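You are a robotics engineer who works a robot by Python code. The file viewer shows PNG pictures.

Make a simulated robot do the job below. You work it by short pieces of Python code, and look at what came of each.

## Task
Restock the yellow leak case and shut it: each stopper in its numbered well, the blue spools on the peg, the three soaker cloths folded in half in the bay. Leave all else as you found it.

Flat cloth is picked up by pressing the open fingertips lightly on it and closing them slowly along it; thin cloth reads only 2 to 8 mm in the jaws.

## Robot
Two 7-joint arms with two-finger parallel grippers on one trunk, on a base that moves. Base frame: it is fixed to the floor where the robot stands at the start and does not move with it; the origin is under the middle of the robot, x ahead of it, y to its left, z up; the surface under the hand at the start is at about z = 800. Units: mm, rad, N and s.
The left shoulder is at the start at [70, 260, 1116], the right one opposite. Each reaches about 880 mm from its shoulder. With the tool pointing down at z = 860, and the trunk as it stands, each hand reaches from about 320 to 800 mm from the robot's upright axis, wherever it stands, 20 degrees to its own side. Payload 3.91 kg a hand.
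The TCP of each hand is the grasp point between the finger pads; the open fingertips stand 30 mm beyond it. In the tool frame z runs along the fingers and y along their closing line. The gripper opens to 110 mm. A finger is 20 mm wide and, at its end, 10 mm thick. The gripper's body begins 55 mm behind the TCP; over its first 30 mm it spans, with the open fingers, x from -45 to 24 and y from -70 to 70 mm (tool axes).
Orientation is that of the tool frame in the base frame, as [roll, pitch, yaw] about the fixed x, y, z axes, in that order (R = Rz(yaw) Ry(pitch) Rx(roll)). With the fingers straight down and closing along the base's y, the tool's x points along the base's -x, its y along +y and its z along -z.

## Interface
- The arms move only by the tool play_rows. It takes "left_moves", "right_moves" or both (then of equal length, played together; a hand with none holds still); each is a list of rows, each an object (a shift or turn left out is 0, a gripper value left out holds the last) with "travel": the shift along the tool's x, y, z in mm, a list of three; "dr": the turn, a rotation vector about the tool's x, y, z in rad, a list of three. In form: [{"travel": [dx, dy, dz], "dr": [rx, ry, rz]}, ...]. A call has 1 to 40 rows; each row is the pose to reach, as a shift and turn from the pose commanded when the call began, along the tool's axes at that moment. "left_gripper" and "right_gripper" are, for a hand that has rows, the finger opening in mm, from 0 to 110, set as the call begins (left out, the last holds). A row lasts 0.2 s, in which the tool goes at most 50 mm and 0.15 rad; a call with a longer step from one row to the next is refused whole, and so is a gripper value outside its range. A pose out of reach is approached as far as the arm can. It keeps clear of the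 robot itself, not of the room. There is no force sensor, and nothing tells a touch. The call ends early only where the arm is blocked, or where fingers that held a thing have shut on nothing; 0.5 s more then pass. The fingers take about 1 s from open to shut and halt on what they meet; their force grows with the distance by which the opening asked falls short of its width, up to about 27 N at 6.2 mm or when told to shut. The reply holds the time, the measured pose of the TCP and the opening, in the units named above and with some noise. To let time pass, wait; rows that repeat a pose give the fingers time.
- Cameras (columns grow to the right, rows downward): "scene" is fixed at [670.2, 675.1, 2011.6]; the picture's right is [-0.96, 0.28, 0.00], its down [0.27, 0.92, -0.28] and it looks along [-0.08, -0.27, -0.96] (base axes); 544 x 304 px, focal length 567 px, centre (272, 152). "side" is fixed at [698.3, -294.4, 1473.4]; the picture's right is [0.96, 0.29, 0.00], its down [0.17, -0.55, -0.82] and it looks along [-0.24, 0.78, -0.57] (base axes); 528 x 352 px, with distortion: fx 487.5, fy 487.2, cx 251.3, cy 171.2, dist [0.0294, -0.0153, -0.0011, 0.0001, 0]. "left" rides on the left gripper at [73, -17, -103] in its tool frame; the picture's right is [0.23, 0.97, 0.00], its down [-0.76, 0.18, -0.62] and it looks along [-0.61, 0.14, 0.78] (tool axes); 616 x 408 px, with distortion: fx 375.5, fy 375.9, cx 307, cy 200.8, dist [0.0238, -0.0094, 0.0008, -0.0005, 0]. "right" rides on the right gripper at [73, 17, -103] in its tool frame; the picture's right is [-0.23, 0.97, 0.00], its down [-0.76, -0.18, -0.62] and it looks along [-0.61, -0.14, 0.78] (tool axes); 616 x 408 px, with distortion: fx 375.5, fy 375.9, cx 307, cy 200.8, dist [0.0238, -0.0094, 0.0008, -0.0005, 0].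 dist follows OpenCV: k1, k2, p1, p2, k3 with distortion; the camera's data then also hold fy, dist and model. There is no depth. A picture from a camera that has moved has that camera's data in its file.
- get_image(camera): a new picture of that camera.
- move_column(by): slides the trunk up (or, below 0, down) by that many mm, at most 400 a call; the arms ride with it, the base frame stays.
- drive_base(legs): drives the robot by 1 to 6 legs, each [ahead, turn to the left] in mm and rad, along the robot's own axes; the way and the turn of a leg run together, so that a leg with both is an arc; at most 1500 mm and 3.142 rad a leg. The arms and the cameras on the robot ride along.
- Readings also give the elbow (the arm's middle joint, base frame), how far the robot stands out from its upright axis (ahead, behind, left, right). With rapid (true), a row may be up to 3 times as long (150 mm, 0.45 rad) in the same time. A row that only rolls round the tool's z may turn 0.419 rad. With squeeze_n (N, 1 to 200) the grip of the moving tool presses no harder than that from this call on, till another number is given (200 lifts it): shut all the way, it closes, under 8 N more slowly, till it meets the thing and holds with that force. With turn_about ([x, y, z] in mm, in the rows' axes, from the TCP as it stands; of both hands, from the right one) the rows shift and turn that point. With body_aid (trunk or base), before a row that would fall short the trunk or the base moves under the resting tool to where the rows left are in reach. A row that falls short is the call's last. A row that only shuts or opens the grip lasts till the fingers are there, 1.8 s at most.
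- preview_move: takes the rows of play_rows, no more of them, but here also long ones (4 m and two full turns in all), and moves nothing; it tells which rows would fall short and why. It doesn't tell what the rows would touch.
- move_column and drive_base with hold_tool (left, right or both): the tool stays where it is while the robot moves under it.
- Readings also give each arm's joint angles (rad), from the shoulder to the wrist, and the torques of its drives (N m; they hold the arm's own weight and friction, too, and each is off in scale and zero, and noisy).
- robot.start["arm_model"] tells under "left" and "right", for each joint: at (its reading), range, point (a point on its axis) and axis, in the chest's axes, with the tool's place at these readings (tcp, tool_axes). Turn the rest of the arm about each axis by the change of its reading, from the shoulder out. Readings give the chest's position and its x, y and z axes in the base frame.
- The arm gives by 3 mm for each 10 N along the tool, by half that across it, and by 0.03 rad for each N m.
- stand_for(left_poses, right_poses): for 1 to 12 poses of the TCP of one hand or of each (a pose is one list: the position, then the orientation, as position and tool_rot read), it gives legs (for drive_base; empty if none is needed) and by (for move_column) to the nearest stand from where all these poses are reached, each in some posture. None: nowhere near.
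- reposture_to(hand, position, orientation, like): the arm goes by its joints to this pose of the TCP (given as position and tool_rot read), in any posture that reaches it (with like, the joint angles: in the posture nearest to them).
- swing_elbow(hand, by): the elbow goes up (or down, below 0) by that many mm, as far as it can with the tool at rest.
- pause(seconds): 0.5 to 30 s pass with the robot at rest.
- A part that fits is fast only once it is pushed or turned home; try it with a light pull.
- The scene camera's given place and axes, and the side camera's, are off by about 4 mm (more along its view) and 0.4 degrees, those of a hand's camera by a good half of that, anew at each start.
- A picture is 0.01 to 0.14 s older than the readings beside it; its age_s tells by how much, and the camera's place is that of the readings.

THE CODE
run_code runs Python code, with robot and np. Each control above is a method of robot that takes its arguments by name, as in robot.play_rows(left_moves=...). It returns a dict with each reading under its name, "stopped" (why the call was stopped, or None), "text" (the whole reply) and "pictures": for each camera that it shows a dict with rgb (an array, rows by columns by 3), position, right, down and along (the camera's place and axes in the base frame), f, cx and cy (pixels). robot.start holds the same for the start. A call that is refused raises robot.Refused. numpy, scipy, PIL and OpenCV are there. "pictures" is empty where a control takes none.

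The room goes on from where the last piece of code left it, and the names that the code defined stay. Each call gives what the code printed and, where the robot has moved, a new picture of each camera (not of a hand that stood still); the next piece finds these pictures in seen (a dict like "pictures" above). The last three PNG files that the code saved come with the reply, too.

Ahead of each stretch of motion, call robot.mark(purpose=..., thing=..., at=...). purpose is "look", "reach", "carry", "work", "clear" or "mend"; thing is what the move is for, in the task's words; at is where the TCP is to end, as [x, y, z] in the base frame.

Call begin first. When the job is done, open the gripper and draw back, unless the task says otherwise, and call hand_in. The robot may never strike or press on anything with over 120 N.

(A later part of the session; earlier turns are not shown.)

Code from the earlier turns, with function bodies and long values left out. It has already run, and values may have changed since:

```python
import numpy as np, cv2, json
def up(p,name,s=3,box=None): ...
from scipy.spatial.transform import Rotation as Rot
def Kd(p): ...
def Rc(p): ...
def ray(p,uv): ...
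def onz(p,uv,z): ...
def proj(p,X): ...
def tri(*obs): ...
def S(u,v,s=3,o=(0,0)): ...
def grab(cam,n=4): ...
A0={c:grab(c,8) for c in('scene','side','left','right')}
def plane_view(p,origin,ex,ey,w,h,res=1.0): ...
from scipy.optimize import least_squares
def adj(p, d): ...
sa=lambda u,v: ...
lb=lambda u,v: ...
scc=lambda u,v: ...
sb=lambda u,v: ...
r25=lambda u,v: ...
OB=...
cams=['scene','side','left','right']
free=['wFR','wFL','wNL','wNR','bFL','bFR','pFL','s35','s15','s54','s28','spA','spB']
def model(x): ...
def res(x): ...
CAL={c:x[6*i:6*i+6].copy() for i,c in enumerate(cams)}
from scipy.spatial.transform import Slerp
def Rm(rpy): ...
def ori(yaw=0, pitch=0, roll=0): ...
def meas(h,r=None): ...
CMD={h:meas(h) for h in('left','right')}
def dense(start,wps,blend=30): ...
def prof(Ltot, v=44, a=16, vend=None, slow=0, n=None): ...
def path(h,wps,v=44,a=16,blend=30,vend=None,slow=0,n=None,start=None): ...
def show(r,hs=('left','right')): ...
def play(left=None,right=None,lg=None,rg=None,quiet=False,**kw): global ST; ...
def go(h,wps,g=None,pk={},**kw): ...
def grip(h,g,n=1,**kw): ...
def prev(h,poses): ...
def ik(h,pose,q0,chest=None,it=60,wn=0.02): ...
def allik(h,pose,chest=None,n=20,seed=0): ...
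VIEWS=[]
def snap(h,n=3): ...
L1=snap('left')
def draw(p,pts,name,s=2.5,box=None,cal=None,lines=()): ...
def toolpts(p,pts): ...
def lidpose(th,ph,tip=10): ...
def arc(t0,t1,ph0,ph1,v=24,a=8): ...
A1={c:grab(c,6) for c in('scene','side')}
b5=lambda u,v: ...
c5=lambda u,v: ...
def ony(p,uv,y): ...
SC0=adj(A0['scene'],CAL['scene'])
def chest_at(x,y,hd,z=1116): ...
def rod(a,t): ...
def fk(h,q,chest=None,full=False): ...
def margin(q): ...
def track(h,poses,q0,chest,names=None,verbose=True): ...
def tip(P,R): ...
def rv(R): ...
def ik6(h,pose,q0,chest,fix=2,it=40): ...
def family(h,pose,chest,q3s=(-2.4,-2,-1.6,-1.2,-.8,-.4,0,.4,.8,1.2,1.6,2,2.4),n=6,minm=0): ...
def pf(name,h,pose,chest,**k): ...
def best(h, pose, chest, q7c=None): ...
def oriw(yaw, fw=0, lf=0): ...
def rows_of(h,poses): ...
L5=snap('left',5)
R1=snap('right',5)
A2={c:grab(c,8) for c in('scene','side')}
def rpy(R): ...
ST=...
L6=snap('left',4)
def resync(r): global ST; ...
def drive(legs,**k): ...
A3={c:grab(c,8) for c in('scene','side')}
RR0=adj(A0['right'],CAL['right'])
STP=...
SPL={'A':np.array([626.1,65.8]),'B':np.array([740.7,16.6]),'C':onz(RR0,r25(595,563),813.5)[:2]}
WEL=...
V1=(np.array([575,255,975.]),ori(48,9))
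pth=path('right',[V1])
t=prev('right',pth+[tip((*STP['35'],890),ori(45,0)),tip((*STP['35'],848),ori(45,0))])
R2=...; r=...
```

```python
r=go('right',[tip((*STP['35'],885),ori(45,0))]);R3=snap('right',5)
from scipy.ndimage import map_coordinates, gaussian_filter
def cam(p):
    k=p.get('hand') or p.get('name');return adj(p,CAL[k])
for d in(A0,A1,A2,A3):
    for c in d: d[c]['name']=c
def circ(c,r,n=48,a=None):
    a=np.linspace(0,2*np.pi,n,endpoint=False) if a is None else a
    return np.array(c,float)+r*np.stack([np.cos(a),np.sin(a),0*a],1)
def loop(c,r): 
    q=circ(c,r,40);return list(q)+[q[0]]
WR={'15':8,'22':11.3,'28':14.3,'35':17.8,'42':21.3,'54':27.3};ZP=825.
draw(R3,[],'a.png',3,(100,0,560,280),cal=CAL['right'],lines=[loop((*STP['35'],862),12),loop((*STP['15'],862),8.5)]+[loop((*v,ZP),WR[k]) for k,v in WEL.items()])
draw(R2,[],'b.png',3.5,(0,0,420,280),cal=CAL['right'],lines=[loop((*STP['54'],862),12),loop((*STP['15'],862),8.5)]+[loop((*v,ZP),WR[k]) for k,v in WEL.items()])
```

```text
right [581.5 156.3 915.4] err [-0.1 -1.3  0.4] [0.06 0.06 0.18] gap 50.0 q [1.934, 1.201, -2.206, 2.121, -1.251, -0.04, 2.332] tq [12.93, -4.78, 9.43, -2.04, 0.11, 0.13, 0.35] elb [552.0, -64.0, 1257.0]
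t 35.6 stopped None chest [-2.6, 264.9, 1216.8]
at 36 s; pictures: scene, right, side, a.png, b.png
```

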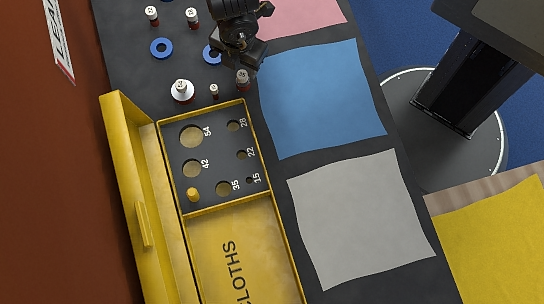

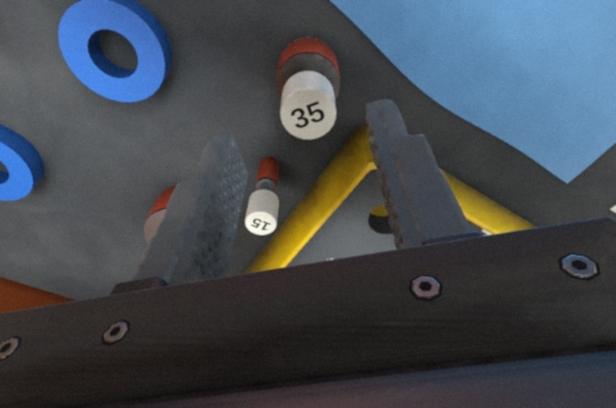

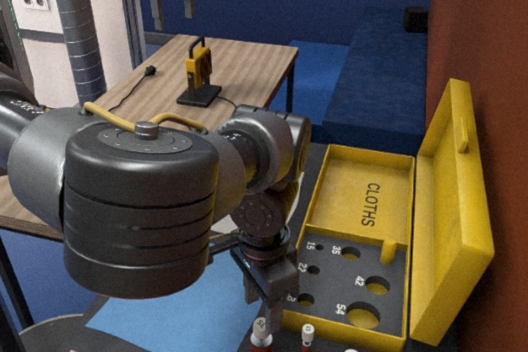

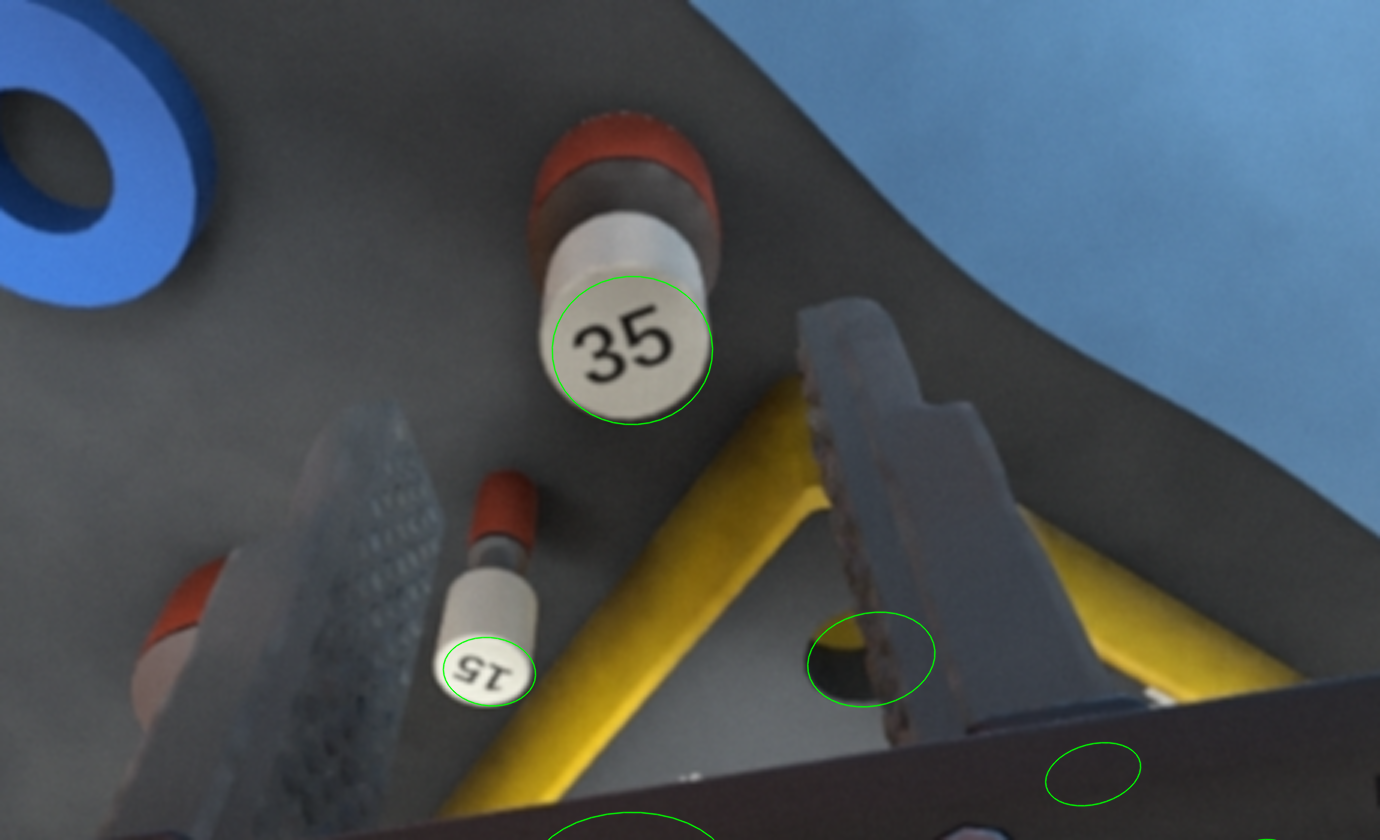

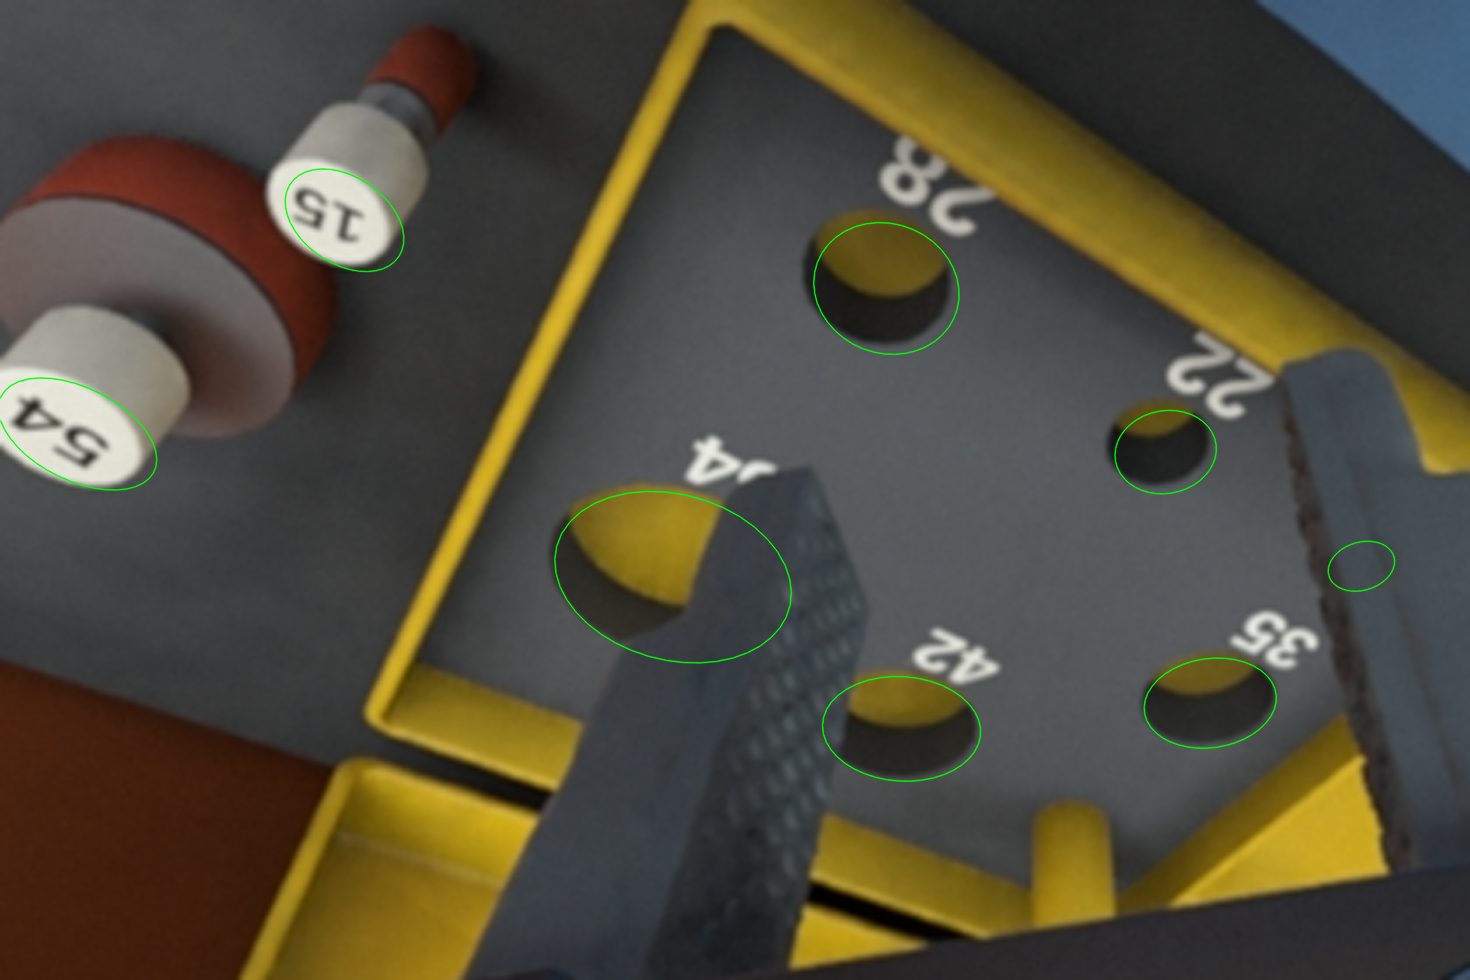

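```python
def rays(p,uvs):
    K,d=Kd(p);x=cv2.undistortPoints(np.array(uvs,float).reshape(-1,1,2),K,d)[:,0]
    return np.c_[x,np.ones(len(x))]
def backz(q,xn,z):
    v=xn@Rc(q).T;o=np.array(q['position']);return o+v*((z-o[2])/v[:,2])[:,None]
def smooth(p):
    if 'sm' not in p: p['sm']=gaussian_filter(p['rgb'].astype(float),(.6,.6,0))
    return p['sm']
def hand_mask(p,gap):
    m=np.zeros(p['rgb'].shape[:2],np.uint8)
    if 'hand' not in p: return m
    q=cam(p)
    for s in(-1,1):
        for (z0,z1,th,w) in((0,30.5,10.5,10.5),(-50,5,17,11.5)):
            pts=toolpts(p,[(xx,s*(gap/2-.5+yy),zz) for xx in(-w,w) for yy in(0,th) for zz in(z0,z1)])
            cv2.fillConvexPoly(m,cv2.convexHull(proj(q,pts).round().astype(np.int32)),1)
    poly=[(0,306),(616,214),(616,408),(0,408)] if p['hand']=='right' else [(0,192),(616,296),(616,408),(0,408)]
    cv2.fillConvexPoly(m,np.array(poly,np.int32),1)
    return cv2.dilate(m,np.ones((5,5),np.uint8))
def edges(p,c,r,win=3.5,n=60,thr=4,arc=None,mask=None,q=None,chan=None):
    q=q or cam(p);a=np.linspace(0,2*np.pi,n,endpoint=False)
    if arc is not None:
        a0=np.arctan2(q['position'][1]-c[1],q['position'][0]-c[0]);a=a0+np.radians(np.linspace(arc[0],arc[1],n))
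    U=proj(q,circ(c,r,a=a));T=proj(q,circ(c,r,a=a+.01))-U;N=np.c_[T[:,1],-T[:,0]];N/=np.linalg.norm(N,axis=1)[:,None]
    t=np.arange(-win-1,win+1.01,.25);sm=smooth(p);H,W=sm.shape[:2];out=[]
    if mask is None: mask=p.get('mask')
    for u,nn in zip(U,N):
        s=u+t[:,None]*nn
        if s.min()<1 or s[:,0].max()>W-2 or s[:,1].max()>H-2: continue
        if mask is not None and mask[int(u[1]),int(u[0])]: continue
        v=np.stack([map_coordinates(sm[...,k],[s[:,1],s[:,0]],order=1) for k in range(3)],1)
        v=(v/255)**1.6*255*1.5
        if chan is not None: v=v@np.array(chan,float)[:,None]
        g=np.linalg.norm(v[8:]-v[:-8],axis=1)/2;i=g.argmax()
        if g[i]<thr or i==0 or i==len(g)-1: continue
        lo,hi=max(0,i-4),min(len(g),i+5);w=np.maximum(g[lo:hi]-.7*g[i],0)
        out.append(u+nn*(w@t[4:-4][lo:hi]/w.sum()))
    return np.array(out).reshape(-1,2)
def fitc(p,c,r,freer=False,wins=(4,2.5,1.5),q=None,**k):
    q=q or cam(p);c=np.array(c,float);E=np.zeros((0,2))
    for win in wins:
        E=edges(p,c,r,win,q=q,**k)
        if len(E)<10: return None
        X=backz(q,rays(p,E),c[2])[:,:2];mmpx=np.linalg.norm(q['position']-c)/q['f']
        f=lambda x:(np.linalg.norm(X-x[:2],axis=1)-(x[2] if freer else r))/mmpx
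        s=least_squares(f,np.r_[c[:2],r],loss='cauchy',f_scale=.4);c[:2]=s.x[:2];r=s.x[2] if freer else r
    ok=np.abs(f(s.x))<.8
    return c,r,E[ok],float(np.sqrt(np.mean(f(s.x)[ok]**2)))
for p,g in((L1,104),(L5,100),(L6,100),(R1,110),(R2,50),(R3,50)): p['mask']=hand_mask(p,g)
R0=A0['right'];R0['hand']='right';R0['tcp']=meas('right',robot.start);R0['mask']=hand_mask(R0,110)
for k,v in WEL.items():
    for nm,p in(('scene',A3['scene']),('side',A3['side']),('L5',L5),('L6',L6),('R1',R1),('R2',R2)):
        f=fitc(p,(*v,ZP),WR[k],True)
        if f: print(k,nm,f[0],'r %.2f n %d rms %.2f'%(f[1],len(f[2]),f[3]))
```

```text
15 scene [631.84 383.07 825.  ] r 8.05 n 51 rms 0.18
15 side [631.04 383.34 825.  ] r 7.94 n 56 rms 0.23
15 L5 [631.   383.75 825.  ] r 7.90 n 53 rms 0.07
15 L6 [630.95 382.97 825.  ] r 7.84 n 51 rms 0.08
22 scene [632.09 323.27 825.  ] r 11.73 n 54 rms 0.27
22 side [631.01 323.59 825.  ] r 11.36 n 44 rms 0.26
22 L5 [630.76 323.89 825.  ] r 11.37 n 52 rms 0.08
22 L6 [630.71 323.08 825.  ] r 11.51 n 20 rms 0.05
22 R1 [633.44 323.03 825.  ] r 11.43 n 22 rms 0.13
22 R2 [630.98 321.54 825.  ] r 11.48 n 54 rms 0.09
28 scene [631.84 253.31 825.  ] r 14.51 n 47 rms 0.17
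28 side [631.4  253.36 825.  ] r 14.49 n 51 rms 0.11
28 L5 [630.57 253.96 825.  ] r 14.36 n 52 rms 0.07
28 L6 [630.55 253.48 825.  ] r 14.35 n 50 rms 0.08
28 R1 [633.47 252.62 825.  ] r 14.36 n 48 rms 0.07
28 R2 [631.04 251.24 825.  ] r 14.48 n 56 rms 0.14
35 scene [689.64 384.96 825.  ] r 17.98 n 49 rms 0.22
35 side [689.64 385.09 825.  ] r 17.81 n 54 rms 0.20
35 L5 [688.73 385.35 825.  ] r 17.82 n 51 rms 0.11
35 L6 [688.53 384.58 825.  ] r 17.79 n 51 rms 0.08
35 R2 [689.14 383.71 825.  ] r 17.92 n 51 rms 0.12
42 scene [743.74 324.29 825.  ] r 18.60 n 55 rms 0.27
42 side [743.53 321.39 825.  ] r 21.45 n 56 rms 0.16
42 L5 [742.33 321.28 825.  ] r 21.26 n 53 rms 0.10
42 L6 [741.81 320.06 825.  ] r 21.83 n 13 rms 0.07
42 R1 [745.81 320.85 825.  ] r 21.58 n 17 rms 0.12
42 R2 [742.83 317.47 825.  ] r 23.17 n 24 rms 0.33
54 scene [726.9 254.  825. ] r 24.22 n 57 rms 0.34
54 side [726.45 250.32 825.  ] r 27.45 n 47 rms 0.25
54 L5 [724.32 248.87 825.  ] r 28.72 n 19 rms 0.19
54 L6 [724.87 249.64 825.  ] r 26.75 n 24 rms 0.09
54 R1 [731.4  244.48 825.  ] r 32.61 n 14 rms 0.25
54 R2 [726.44 248.02 825.  ] r 27.25 n 29 rms 0.11
at 36 s; pictures: none, as the robot has not moved
```

```python
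WR={k:(int(k)+1)/2 for k in WEL}
CIR={}   # name -> [x,y,zgroup,rgroup]
ZG={'plate':825.,'cap':862.,'spool':813.5}
RG={'w'+k:WR[k] for k in WEL};RG.update(cap=12.5,cap15=9.,spo=24.5,spi=11.)
XY={'w'+k:WEL[k]+[-1,-1.3] for k in WEL};XY.update({'s'+k:STP[k].copy() for k in STP});XY.update({'sp'+k:SPL[k].copy() for k in SPL})
for k in WEL: CIR['w'+k]=('w'+k,'plate','w'+k)
for k in STP: CIR['s'+k]=('s'+k,'cap','cap15' if k=='15' else 'cap')
for k in SPL: CIR['so'+k]=('sp'+k,'spool','spo');CIR['si'+k]=('sp'+k,'spool','spi')
def cpos(n): a,z,r=CIR[n];return np.r_[XY[a],ZG[z]],RG[r]
EO=[]
def addobs(p,names,verbose=True,**kw):
    for n in names:
        c,r=cpos(n);k=dict(kw)
        if n[0]=='s' and n[1]!='i' : k['arc']=(80,280)
        if n[:2]=='si': k['arc']=(-180,180)
        f=fitc(p,c,r,False,**k)
        if f and len(f[2])>=18 and f[3]<.35:
            EO.append((p,n,rays(p,f[2])))
            if verbose: print(n,f[0][:2]-c[:2],len(f[2]),round(f[3],2),end=' | ')
    print()
ws=['w'+k for k in WEL]
addobs(A3['scene'],ws+['s35','s15','s28','s22','soA','soB','siA','siB'])
addobs(A3['side'],ws+['s35','s15'])
addobs(L5,ws+['s15','s54']);addobs(L6,['w15','w28','w35','w22','s35'])
addobs(R0,['s42','s28','s54','soA','soB','soC','siA','siB','siC'])
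addobs(R1,['w28','s35','s28','soA','soB','siA','siB'])
addobs(R2,['w22','w28','w35','w42','w54','s15','s54'])
addobs(R3,['s35','s15','soA','siA'])
def ba(verbose=True):
    views=[];[views.append(p) for p,_,_ in EO if not any(p is v for v in views)]
    hv=[v for v in views if 'hand' in v];xs=list(XY);zs=list(ZG);rs=list(RG)
    x0=np.r_[np.concatenate([CAL[c] for c in cams]),np.concatenate([XY[k] for k in xs]),[ZG[k] for k in zs],[RG[k] for k in rs],np.zeros(6*len(hv))]
    def un(x):
        i=24;xy={k:x[i+2*j:i+2*j+2] for j,k in enumerate(xs)};i+=2*len(xs);zg=dict(zip(zs,x[i:]));i+=len(zs);rg=dict(zip(rs,x[i:]));i+=len(rs)
        return {c:x[6*j:6*j+6] for j,c in enumerate(cams)},xy,zg,rg,x[i:].reshape(-1,6)
    def f(x):
        cal,xy,zg,rg,dv=un(x);Q={};r=[]
        for v in views:
            d=cal[v.get('hand') or v['name']].copy()
            for j,hh in enumerate(hv):
                if hh is v: d=d+dv[j]
            Q[id(v)]=adj(v,d)
        for p,n,xn in EO:
            a,z,rr=CIR[n];q=Q[id(p)];X=backz(q,xn,zg[z])[:,:2];mm=np.linalg.norm(q['position']-np.r_[xy[a],zg[z]])/q['f']
            r.append((np.linalg.norm(X-xy[a],axis=1)-rg[rr])/mm/(.25*np.sqrt(len(xn)/6)))
        for j,c in enumerate(cams): r.append(cal[c]/((1 if j<2 else .55)*np.array([3,3,6,.005,.005,.005])))
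        for k in free[:7]:
            for c,uv in OB[k]: pass
        r.append((dv/np.array([.4,.4,.4,.0007,.0007,.0007])).ravel())
        r.append([(xy[k]-XY[k])[i]/20 for k in xs for i in(0,1)]);r.append([(rg[k]-RG[k])/(.1 if k[0]=='w' else 3) for k in rs]);r.append([(zg[k]-ZG[k])/10 for k in zs])
        for p,tp,uv in FING:
            r.append((proj(adj(p,cal[p['hand']]),MOUNTPT(p,tp))-uv)/.8)
        return np.concatenate(r)
    s=least_squares(f,x0,loss='soft_l1',x_scale='jac');cal,xy,zg,rg,dv=un(s.x)
    C=np.linalg.inv(s.jac.T@s.jac);sd_=un(np.sqrt(np.diag(C)))
    for c in cams: CAL[c]=cal[c].copy()
    XY.update({k:v.copy() for k,v in xy.items()});ZG.update(zg);RG.update({k:v for k,v in rg.items() if k[0]!='w'})
    if verbose:
        print('cost',s.cost)
        for c in cams: print(c,cal[c][:3],np.degrees(cal[c][3:]),'sd',sd_[0][c][:3],np.degrees(sd_[0][c][3:]))
        print({k:np.round(v,1).tolist() for k,v in xy.items()});print({k:(round(v,2),round(sd_[2][k],2)) for k,v in zg.items()},{k:round(v,2) for k,v in rg.items()});print(dv[:,:3].round(2).tolist())
# mount of the hand cameras, from the readings
MT={}
for h in('left','right'):
    vs=[v for v in VIEWS if v['hand']==h]
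    t=np.array([v['tcp'][1].T@(v['position']-v['tcp'][0]) for v in vs]);Rr=Rot.from_matrix([v['tcp'][1].T@Rc(v) for v in vs])
    print(h,t,np.degrees((Rr*Rr.mean().inv()).as_rotvec()));MT[h]=(t.mean(0),Rr.mean().as_matrix())
def tcp_of(p):
    t,R=MT[p['hand']];RR=Rc(p)@R.T;return p['position']-RR@t,RR
def MOUNTPT(p,tp): P,R=tcp_of(p);return P+R@np.array(tp,float)
FING=[]
ba()
```

```text
w15 [ 0.92 -0.63] 50 0.14 | w22 [1.24 0.05] 50 0.21 | w28 [0.84 0.6 ] 47 0.17 | w35 [0.23 0.76] 49 0.22 | w42 [-1.76  7.11] 29 0.3 | w54 [0.39 1.72] 47 0.24 | s35 [0.62 0.26] 60 0.09 | s15 [0.64 0.6 ] 60 0.2 | s28 [0.59 0.89] 60 0.15 | s22 [0.82 0.77] 60 0.17 | soA [ 0.62 -2.05] 60 0.3 | soB [ 0.13 -1.56] 60 0.27 | 
w15 [-0.02 -0.35] 56 0.23 | w22 [-0.07  0.29] 45 0.3 | w28 [0.39 0.65] 51 0.1 | w35 [0.1  0.89] 57 0.27 | w42 [0.02 1.19] 57 0.19 | w54 [0.07 1.93] 50 0.27 | s35 [-0.17 -0.45] 60 0.17 | s15 [ 0.19 -0.31] 60 0.3 | 
w15 [-0.04  0.04] 53 0.12 | w22 [-0.3   0.68] 52 0.15 | w28 [-0.47  1.28] 52 0.13 | w35 [-0.76  1.18] 51 0.17 | w42 [-1.3   1.07] 53 0.21 | w54 [-1.45  1.67] 21 0.2 | s15 [-1.38  1.3 ] 60 0.32 | s54 [-1.64  0.39] 60 0.2 | 
w15 [-0.13 -0.74] 51 0.18 | w28 [-0.53  0.77] 50 0.17 | w35 [-1.    0.37] 51 0.21 | w22 [-0.3 -0.1] 20 0.05 | 
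s42 [-0.51 -0.2 ] 60 0.05 | s28 [-0.13 -0.39] 60 0.07 | s54 [1.04 0.24] 39 0.13 | soA [2.11 0.62] 45 0.35 | siB [-0.52 -1.03] 29 0.34 | siC [-0.53  0.97] 28 0.3 | 
w28 [ 2.38 -0.09] 48 0.12 | s35 [ 1.56 -1.6 ] 60 0.11 | s28 [ 1.24 -1.56] 60 0.09 | soB [ 2.88 -0.38] 47 0.34 | siA [1.89 0.19] 28 0.35 | 
w22 [-0.02 -1.66] 54 0.1 | w28 [ 0.03 -1.46] 56 0.14 | w35 [-0.28 -0.48] 51 0.14 | w42 [-0.16 -0.88] 23 0.16 | w54 [ 0.05 -0.05] 29 0.16 | s54 [ 0.01 -3.01] 34 0.07 | 
s35 [-0.81 -1.83] 60 0.09 | s15 [ 0.09 -1.73] 37 0.15 | soA [ 2.   -2.43] 33 0.35 | 
left [[  72.85  -17.56 -102.23]
 [  72.71  -17.64 -102.32]
 [  72.95  -17.42 -102.24]
 [  72.92  -17.52 -102.28]
 [  72.44  -17.35 -102.64]
 [  72.26  -16.83 -102.77]] [[-0.01  0.01 -0.06]
 [ 0.01 -0.01 -0.03]
 [ 0.01 -0.01 -0.01]
 [ 0.03  0.03 -0.  ]
 [ 0.01 -0.02  0.01]
 [-0.05  0.01  0.09]]
right [[  72.93   16.22 -102.94]
 [  72.53   16.49 -102.8 ]
 [  72.5    16.52 -102.77]] [[-0.01  0.05 -0.01]
 [ 0.01  0.   -0.  ]
 [ 0.   -0.05  0.01]]
cost 124.0632466721918
scene [-0.11 -2.77 -4.09] [0.1  0.22 0.36] sd [2.58 3.27 2.48] [0.15 0.12 0.1 ]
side [0.67 4.19 1.22] [-0.03  0.37  0.01] sd [1.74 2.23 1.96] [0.11 0.12 0.1 ]
left [ 0.14  0.64 -1.25] [-0.09  0.23 -0.15] sd [0.86 1.11 1.16] [0.1  0.09 0.08]
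right [ 1.26 -0.58  4.14] [ 0.16 -0.02 -0.02] sd [0.65 0.99 1.24] [0.07 0.07 0.08]
{'w15': [632.6, 384.4], 'w22': [632.5, 324.3], 'w28': [632.6, 254.0], 'w35': [690.7, 386.2], 'w42': [744.7, 322.2], 'w54': [727.7, 250.8], 's35': [582.3, 157.8], 's15': [650.8, 169.9], 's54': [718.9, 141.3], 's28': [652.5, -24.2], 's22': [740.2, -55.1], 's42': [595.8, -108.7], 'spA': [627.0, 66.0], 'spB': [740.7, 16.9], 'spC': [693.0, -129.5]}
{'plate': (np.float64(822.7), np.float64(1.65)), 'cap': (np.float64(860.0), np.float64(1.62)), 'spool': (np.float64(812.25), np.float64(1.7))} {'w15': np.float64(7.96), 'w22': np.float64(11.48), 'w28': np.float64(14.46), 'w35': np.float64(17.94), 'w42': np.float64(21.27), 'w54': np.float64(27.35), 'cap': np.float64(12.3), 'cap15': np.float64(8.47), 'spo': np.float64(25.87), 'spi': np.float64(12.16)}
[[0.04, 0.12, 0.01], [-0.03, -0.08, -0.03], [0.0, -0.38, 0.18], [0.12, 0.03, -0.65], [0.14, 0.13, -0.06], [-0.23, 0.08, 0.38]]
at 36 s; pictures: none, as the robot has not moved
```

```python
def fingerlines(p,gap):
    L=[]
    for s in(-1,1):
        L.append([MOUNTPT(p,v) for v in[(10,s*gap/2,-20),(10,s*gap/2,30),(-10,s*gap/2,30),(-10,s*gap/2,-20)]])
    return L
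draw(R1,[],'a.png',8,(90,125,210,245),cal=CAL['right'],lines=fingerlines(R1,110))
draw(R1,[],'b.png',8,(425,65,545,185),cal=CAL['right'],lines=fingerlines(R1,110))
draw(R2,[],'c.png',6,(185,85,425,225),cal=CAL['right'],lines=fingerlines(R2,50))
```

```text
at 36 s; pictures: a.png, b.png, c.png
```

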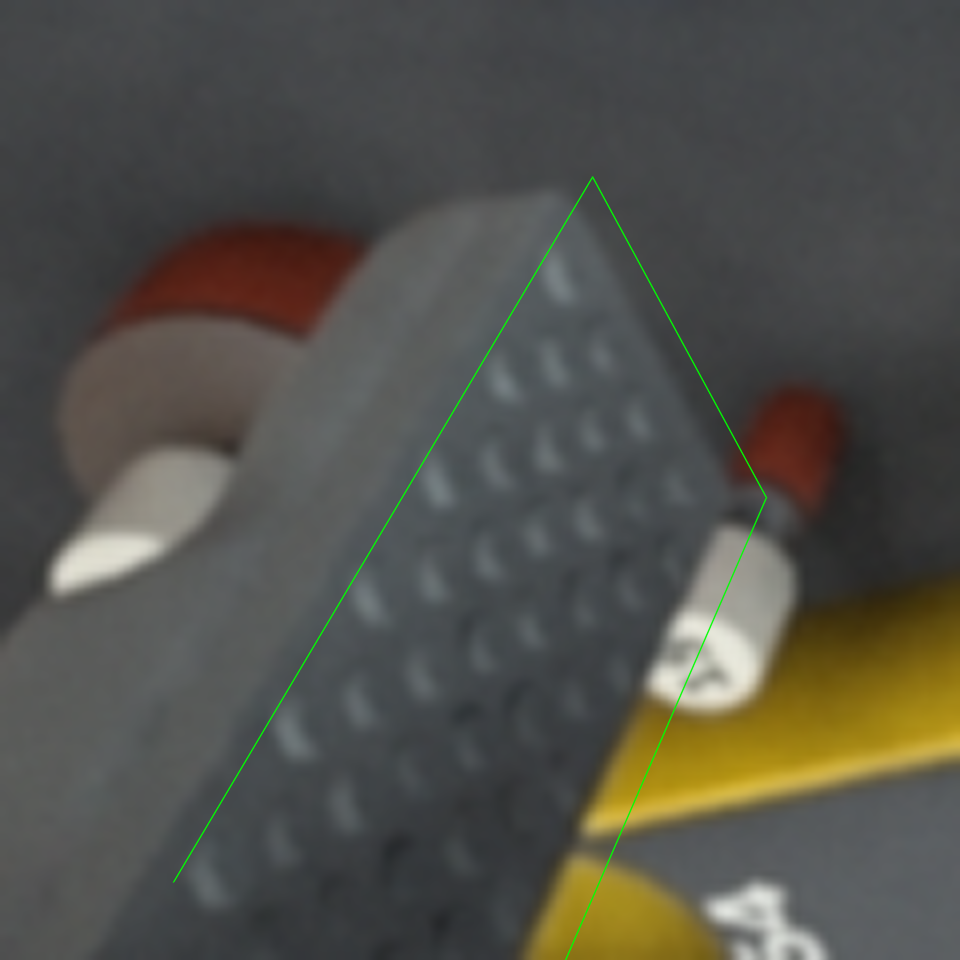

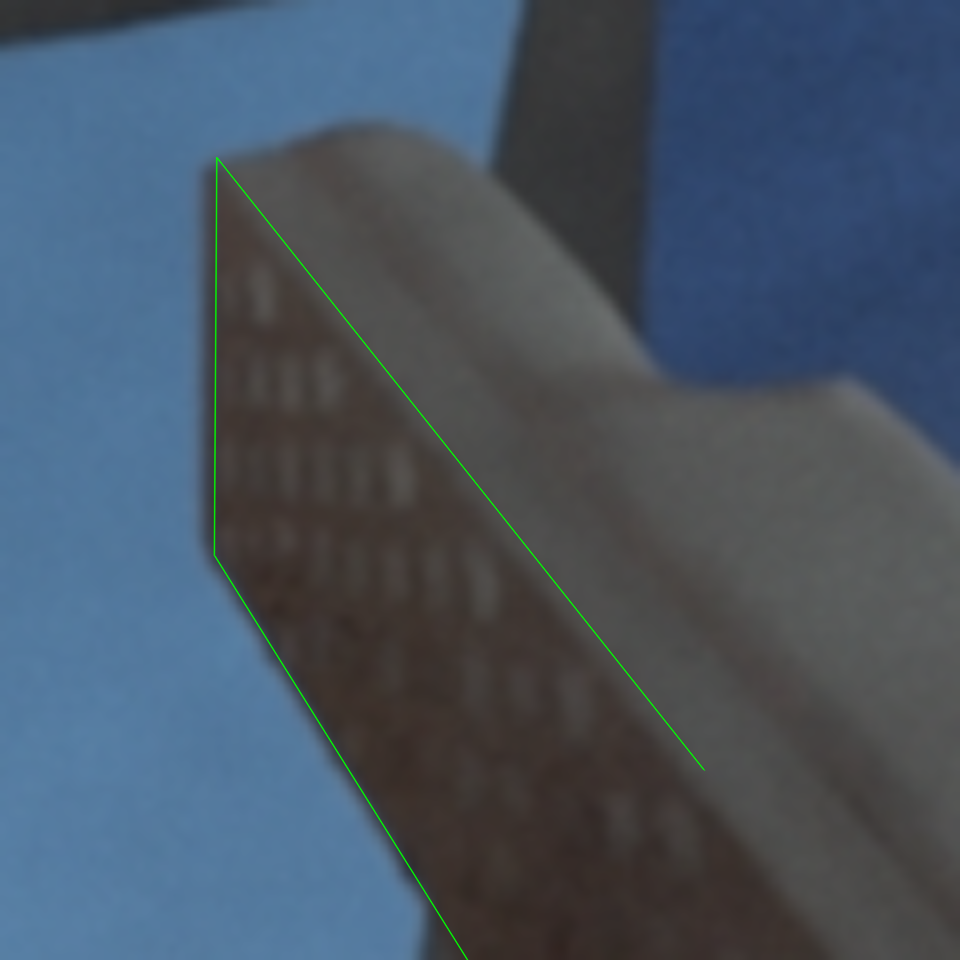

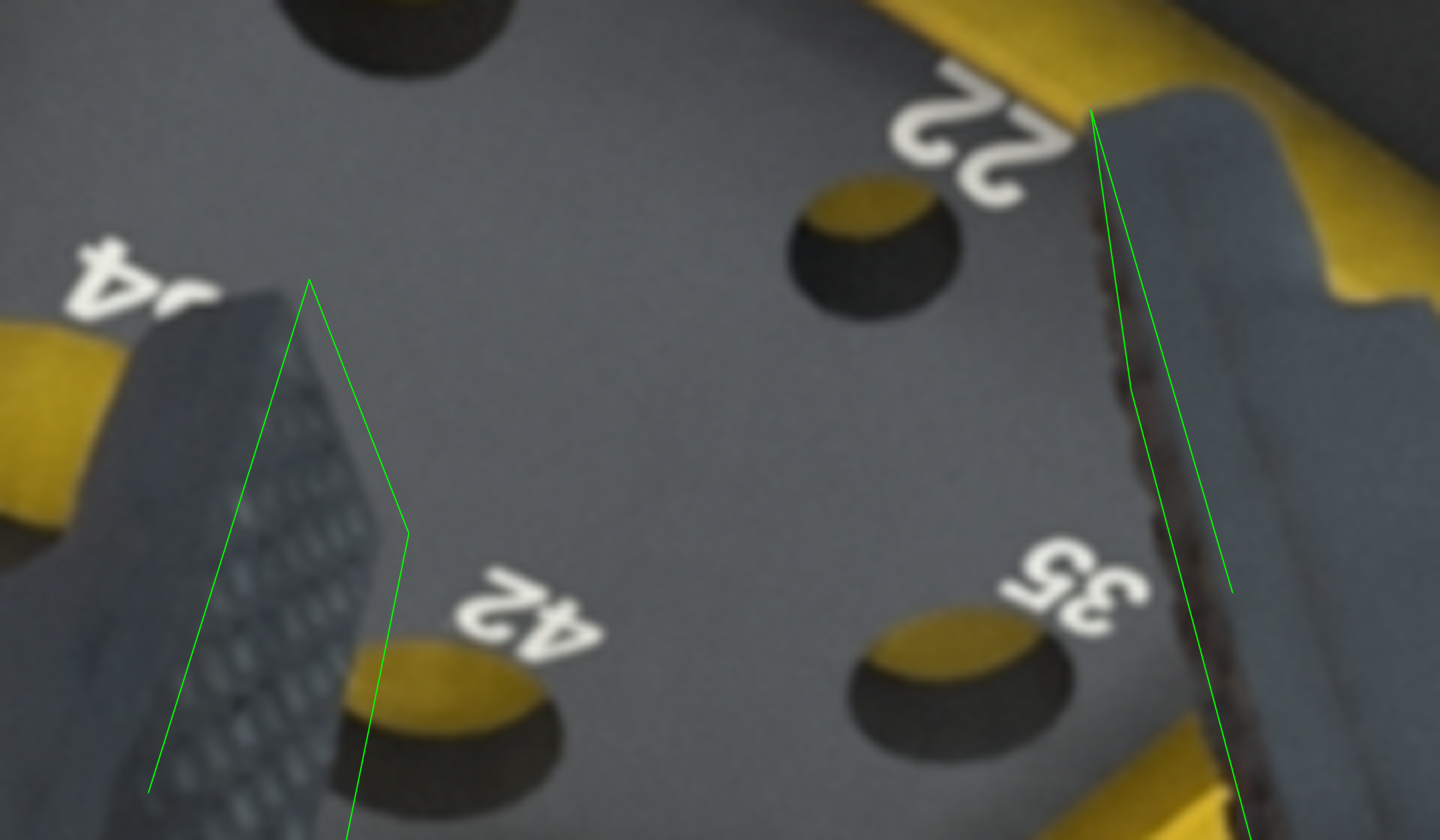

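```python
fa=lambda u,v:S(u,v,8,(90,125));fb=lambda u,v:S(u,v,8,(425,65));fc=lambda u,v:S(u,v,6,(185,85))
def setfing(e):
    global FING
    FING=[(R1,(10,-55-e,30),fa(560,192)),(R1,(-10,-55-e,30),fa(734,497)),(R1,(10,55+e,30),fb(203,163)),(R1,(-10,55+e,30),fb(203,550)),
      (R2,(10,-25-e,30),fc(281,288)),(R2,(-10,-25-e,30),fc(381,535)),(R2,(10,25+e,30),fc(1088,113)),
      (L1,(10,-52-e,30),r25(440,217)),(L1,(-10,-52-e,30),r25(437,333)),(L1,(10,52+e,30),r25(1101,364)),(L1,(-10,52+e,30),r25(1052,457))]
def addobs(p,names,verbose=True,**kw):
    for n in names:
        c,r=cpos(n);k=dict(kw)
        if n[:2]=='si': k.update(arc=(-75,75),n=30)
        elif n[:2]=='so': k.update(arc=(105,255),n=40)
        elif n[0]=='s': k.update(arc=(85,275),n=40)
        f=fitc(p,c,r,False,wins=(2.5,1.5),**k)
        if f and len(f[2])>=16 and f[3]<.3:
            EO.append((p,n,rays(p,f[2])))
            if verbose: print(n,f[0][:2]-c[:2],len(f[2]),round(f[3],2),end=' | ')
    if verbose:print()
def redo(verbose=False):
    EO.clear()
    for p,ns in OBSL: addobs(p,ns,verbose)
OBSL=[(A3['scene'],ws+['s35','s15','s28','s22']),(A3['side'],ws+['s35','s15']),(L5,ws+['s15','s54']),(L6,['w15','w28','w35','w22','s35']),
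 (R0,['s42','s28','s54','soA','soB','soC','siA','siB','siC']),(R1,['w28','s35','s28','soA','soB','siA','siB']),(R2,['w22','w28','w35','w42','w54','s15','s54']),(R3,['s35','s15','soA','siA'])]
RG.update(spo=25,spi=11.5)
redo(True)
for e in(0.3,0.7):
    setfing(e);ba();print([np.round(proj(cam(p),MOUNTPT(p,tp))-uv,1).tolist() for p,tp,uv in FING])
```

```text
w15 [ 0.27 -0.14] 50 0.15 | w22 [ 0.49 -0.06] 48 0.14 | w28 [-0.13 -0.03] 47 0.17 | w35 [ 0.15 -0.24] 49 0.23 | w42 [ 0.03 -0.64] 46 0.27 | w54 [ 0.21 -0.33] 44 0.2 | s35 [-0.11  0.25] 40 0.05 | s15 [-0.15 -0.34] 40 0.07 | s28 [-0.11 -0.03] 40 0.1 | s22 [0.02 0.02] 40 0.11 | 
w15 [-0.23  0.  ] 56 0.22 | w22 [-0.31  0.16] 45 0.29 | w28 [-0.01  0.04] 51 0.1 | w35 [ 0.29 -0.17] 57 0.26 | w42 [ 0.23 -0.13] 56 0.16 | w54 [-0.06  0.09] 50 0.26 | s35 [ 0.08 -0.07] 40 0.12 | s15 [-0.04  0.05] 40 0.13 | 
w15 [-0.22 -0.05] 53 0.1 | w22 [-0.23 -0.05] 52 0.1 | w28 [-0.23 -0.07] 52 0.09 | w35 [-0.29 -0.03] 51 0.12 | w42 [-0.22 -0.23] 53 0.15 | w54 [-0.49 -0.29] 20 0.13 | s15 [-0.05  0.02] 40 0.11 | s54 [-0.29  0.04] 40 0.14 | 
w15 [ 0.15 -0.03] 51 0.12 | w28 [ 0.08 -0.04] 50 0.09 | w35 [ 0.18 -0.03] 51 0.1 | w22 [ 0.16 -0.09] 20 0.05 | 
s42 [ 0.67 -0.28] 40 0.07 | s28 [ 0.8  -0.18] 40 0.04 | s54 [1.14 0.18] 25 0.09 | soA [1.73 0.18] 40 0.25 | soB [ 2.31 -0.11] 40 0.18 | soC [ 1.86 -0.9 ] 40 0.22 | siA [-0.45 -0.08] 30 0.16 | siB [ 0.08 -0.09] 30 0.17 | siC [0.11 0.19] 30 0.18 | 
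w28 [-0.1  -0.09] 48 0.16 | s35 [ 0.03 -0.08] 40 0.07 | s28 [-0.27  0.31] 40 0.04 | soA [0.68 0.67] 40 0.27 | soB [0.5  0.42] 40 0.22 | siA [-1.03 -0.51] 30 0.21 | siB [-1.46 -0.01] 30 0.19 | 
w22 [-0.13 -0.34] 54 0.11 | w28 [-0.11 -0.28] 56 0.15 | w35 [-0.29 -0.38] 51 0.18 | w42 [-0.21 -0.72] 23 0.18 | w54 [-0.09  0.03] 29 0.19 | s15 [ 0.01 -0.19] 40 0.07 | s54 [-0.17 -0.21] 23 0.05 | 
s35 [-0.27  0.09] 40 0.1 | s15 [-0.17  0.12] 26 0.07 | 
cost 67.444802414962
scene [ 0.14 -0.87 -0.85] [0.2  0.24 0.27] sd [2.74 2.71 2.04] [0.13 0.13 0.09]
side [0.93 4.21 2.54] [-0.02  0.34  0.07] sd [1.67 1.88 1.81] [0.11 0.12 0.1 ]
left [-0.74  0.42 -0.97] [-0.1   0.25 -0.12] sd [0.32 0.35 0.42] [0.08 0.09 0.07]
right [ 2.53 -0.97  4.55] [ 0.14 -0.11 -0.05] sd [0.25 0.25 0.36] [0.07 0.07 0.07]
{'w15': [631.9, 384.2], 'w22': [631.9, 324.1], 'w28': [631.9, 254.1], 'w35': [689.9, 385.9], 'w42': [743.9, 321.8], 'w54': [726.9, 250.8], 's35': [581.8, 158.1], 's15': [650.2, 170.2], 's54': [718.1, 141.6], 's28': [651.8, -23.5], 's22': [739.7, -54.2], 's42': [595.3, -107.9], 'spA': [626.1, 66.5], 'spB': [739.8, 17.4], 'spC': [692.3, -128.7]}
{'plate': (np.float64(823.0), np.float64(0.58)), 'cap': (np.float64(860.14), np.float64(0.55)), 'spool': (np.float64(812.47), np.float64(1.09))} {'w15': np.float64(7.95), 'w22': np.float64(11.45), 'w28': np.float64(14.43), 'w35': np.float64(17.91), 'w42': np.float64(21.38), 'w54': np.float64(27.29), 'cap': np.float64(12.23), 'cap15': np.float64(8.46), 'spo': np.float64(25.9), 'spi': np.float64(12.26)}
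[[0.24, -0.14, -0.17], [0.32, -0.2, -0.01], [-0.1, -0.53, 0.13], [-0.01, 0.31, -0.17], [-0.28, 0.01, -0.35], [-0.62, 0.14, 0.07]]
[[0.3, -1.2], [0.6, 0.8], [0.1, -0.4], [-0.1, 1.1], [0.9, -0.7], [1.2, 0.5], [-1.5, -0.1], [-0.2, -0.0], [0.2, 1.3], [-0.2, -1.0], [-1.0, 0.8]]
cost 62.89047790934372
scene [ 0.23 -0.93 -1.99] [0.22 0.26 0.24] sd [2.75 2.74 2.04] [0.13 0.13 0.09]
side [0.83 3.55 1.72] [-0.02  0.32  0.06] sd [1.65 1.85 1.78] [0.11 0.11 0.1 ]
left [-0.79  0.54 -1.9 ] [-0.13  0.25 -0.13] sd [0.32 0.34 0.4 ] [0.09 0.09 0.07]
right [ 2.52 -0.77  3.63] [ 0.14 -0.1  -0.07] sd [0.24 0.24 0.34] [0.07 0.07 0.07]
{'w15': [631.6, 384.2], 'w22': [631.5, 324.1], 'w28': [631.5, 254.0], 'w35': [689.6, 386.0], 'w42': [743.6, 321.8], 'w54': [726.6, 250.8], 's35': [581.5, 158.0], 's15': [649.9, 170.1], 's54': [717.9, 141.5], 's28': [651.6, -23.7], 's22': [739.5, -54.3], 's42': [595.1, -108.1], 'spA': [625.9, 66.3], 'spB': [739.6, 17.3], 'spC': [692.2, -128.9]}
{'plate': (np.float64(823.69), np.float64(0.58)), 'cap': (np.float64(860.86), np.float64(0.54)), 'spool': (np.float64(813.14), np.float64(1.08))} {'w15': np.float64(7.95), 'w22': np.float64(11.46), 'w28': np.float64(14.44), 'w35': np.float64(17.91), 'w42': np.float64(21.4), 'w54': np.float64(27.3), 'cap': np.float64(12.24), 'cap15': np.float64(8.46), 'spo': np.float64(25.91), 'spi': np.float64(12.27)}
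[[0.26, -0.05, -0.1], [0.14, -0.19, 0.03], [-0.28, -0.44, 0.18], [0.13, 0.37, -0.12], [-0.14, 0.11, -0.24], [-0.58, 0.15, 0.11]]
[[0.2, -1.2], [0.4, 0.6], [0.2, -0.3], [0.0, 0.9], [0.4, -0.6], [0.6, 0.3], [-0.8, -0.2], [-0.3, -0.1], [0.1, 1.0], [0.1, -0.9], [-0.7, 0.6]]
at 36 s; pictures: none, as the robot has not moved
```

```python
YAW=45
def now(h,n=3,gap=None):
    p=snap(h,n);p['gap']=gap if gap is not None else ST[h+'_finger_gap'];p['mask']=hand_mask(p,p['gap']);return p
robot.mark(purpose='reach',thing='stopper 35',at=[581.5,158.,877.])
r=go('right',[tip((*XY['s35'],847),ori(YAW))],v=20,a=10)
r=grip('right',0,squeeze_n=15)
G=now('right')
c=XY['s35'];print(tcp_of(G)[0])
draw(G,[],'a.png',5,(190,40,430,260),cal=CAL['right'],lines=[loop((*c,861),12),loop((*c,800),16.5),loop((*c,822),16.5)])
```

```text
right [581.7 157.7 877.1] err [ 0.21 -0.31  0.1 ] [ 0.11 -0.06  0.18] gap 50.0 q [1.798, 1.185, -2.182, 2.072, -1.178, -0.112, 2.297] tq [12.59, -1.64, 9.69, -2.73, 0.28, 0.15, 0.26] elb [557.0, -56.0, 1236.0]
t 36.9 stopped None chest [-2.8, 264.8, 1215.7]
right [581.6 157.5 877.3] err [ 0.11 -0.51  0.3 ] [ 0.15 -0.02  0.13] gap 24.0 q [1.798, 1.187, -2.18, 2.072, -1.178, -0.112, 2.297] tq [12.34, -2.73, 9.37, -2.33, 0.09, 0.19, 0.35] elb [557.0, -57.0, 1236.0]
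t 38.5 stopped None chest [-3.0, 264.9, 1215.9]
[581.62 157.75 877.51]
at 39 s; pictures: scene, right, side, a.png
```

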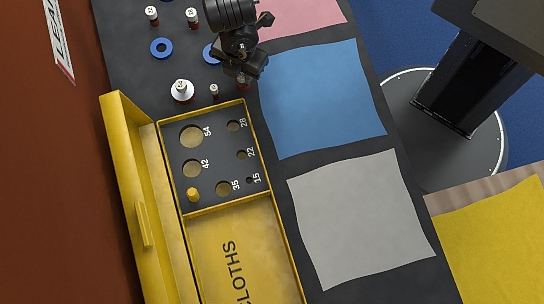

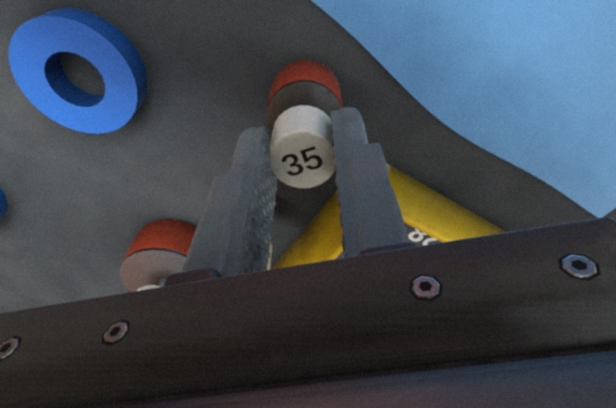

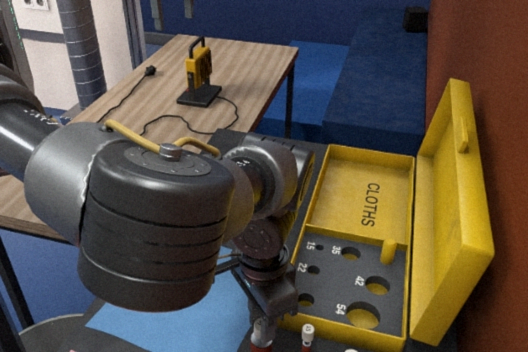

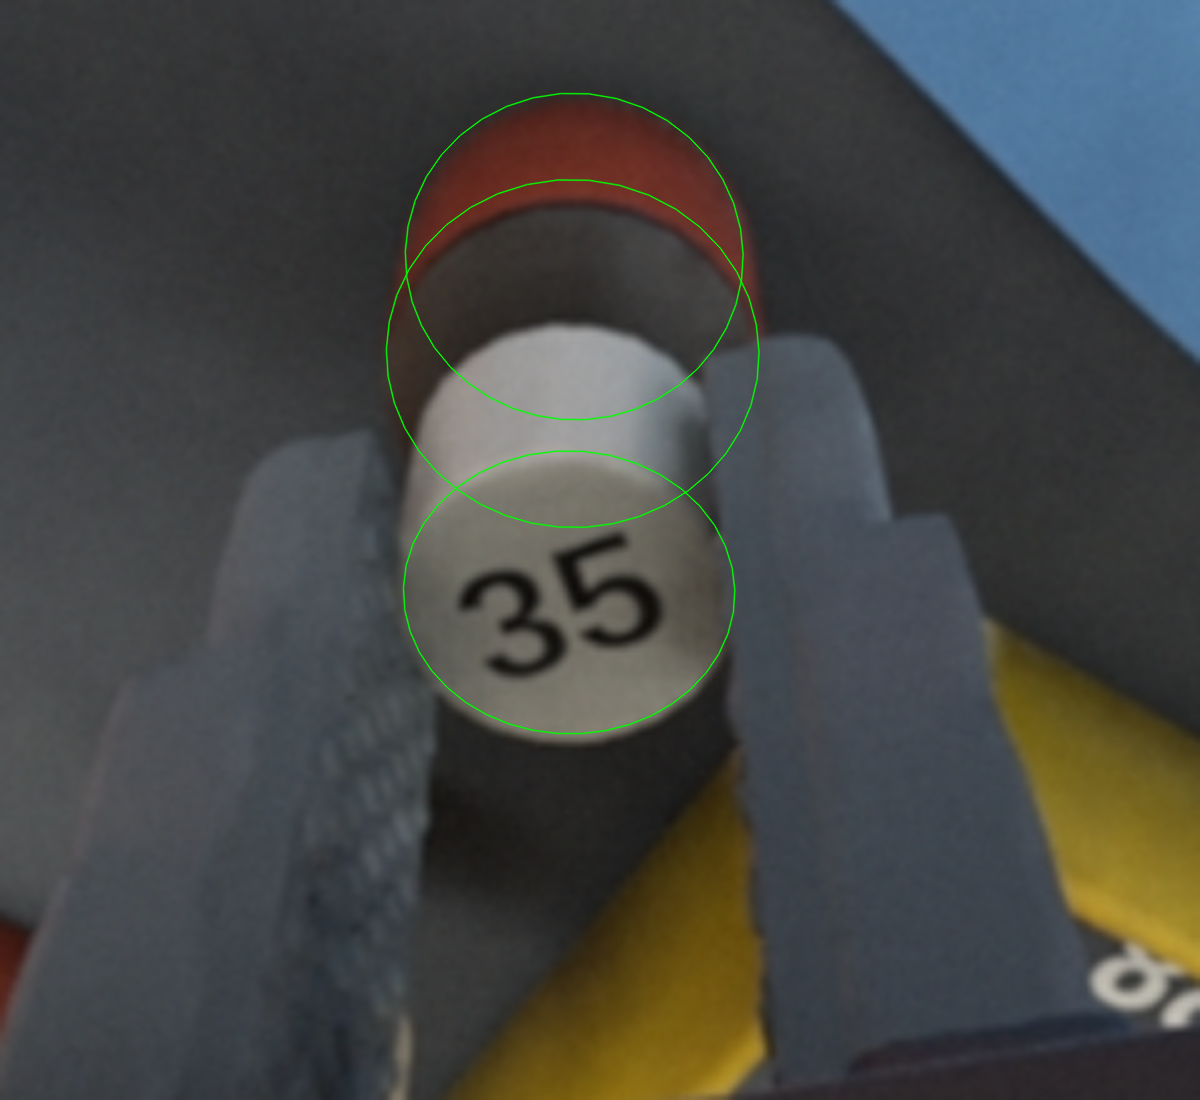

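```python
def carry_to(xy,ztip,zhi=930,yaw=None,mid=None,pitch=0,**k):
    p,R=CMD['right'];R2=ori(YAW if yaw is None else yaw,pitch);a=p+30*R[:,2]
    Rm_=Slerp([0,1],Rot.from_matrix([R,R2]))
    wps=[tip((a[0],a[1],zhi),R)]+([tip((*mid,zhi),Rm_(.5).as_matrix())] if mid is not None else [])+[tip((*xy,zhi),R2),tip((*xy,ztip),R2)]
    pth=path('right',wps,blend=k.pop('blend',28),**k)
    t=robot.preview_move(right_moves=rows_of('right',pth))
    if 'every row' not in t['text']: print(t['text']);return None
    return pth
robot.mark(purpose='carry',thing='stopper 35',at=[*map(float,XY['w35']),882.])
r=play(right=carry_to(XY['w35'],895,zhi=928))
H=now('right');P,R=tcp_of(H);print(P)
draw(H,[],'a.png',4,(130,0,480,270),cal=CAL['right'],lines=[loop((*XY['w'+k],ZG['plate']),WR[k]) for k in WR]+[loop(P+R@[0,0,77.5],16.5)])
```

```text
right [689.3 384.6 925.7] err [-0.28 -1.35  0.7 ] [ 0.15 -0.02  0.13] gap 23.9 q [1.752, 0.545, -2.091, 1.274, -1.203, 0.271, 2.199] tq [23.95, 0.01, 9.48, -4.35, 0.12, 0.14, 0.31] elb [584.0, 181.0, 1262.0]
t 41.8 stopped None chest [-2.9, 265.1, 1216.4]
[689.36 384.7  925.76]
at 42 s; pictures: scene, right, side, a.png
```

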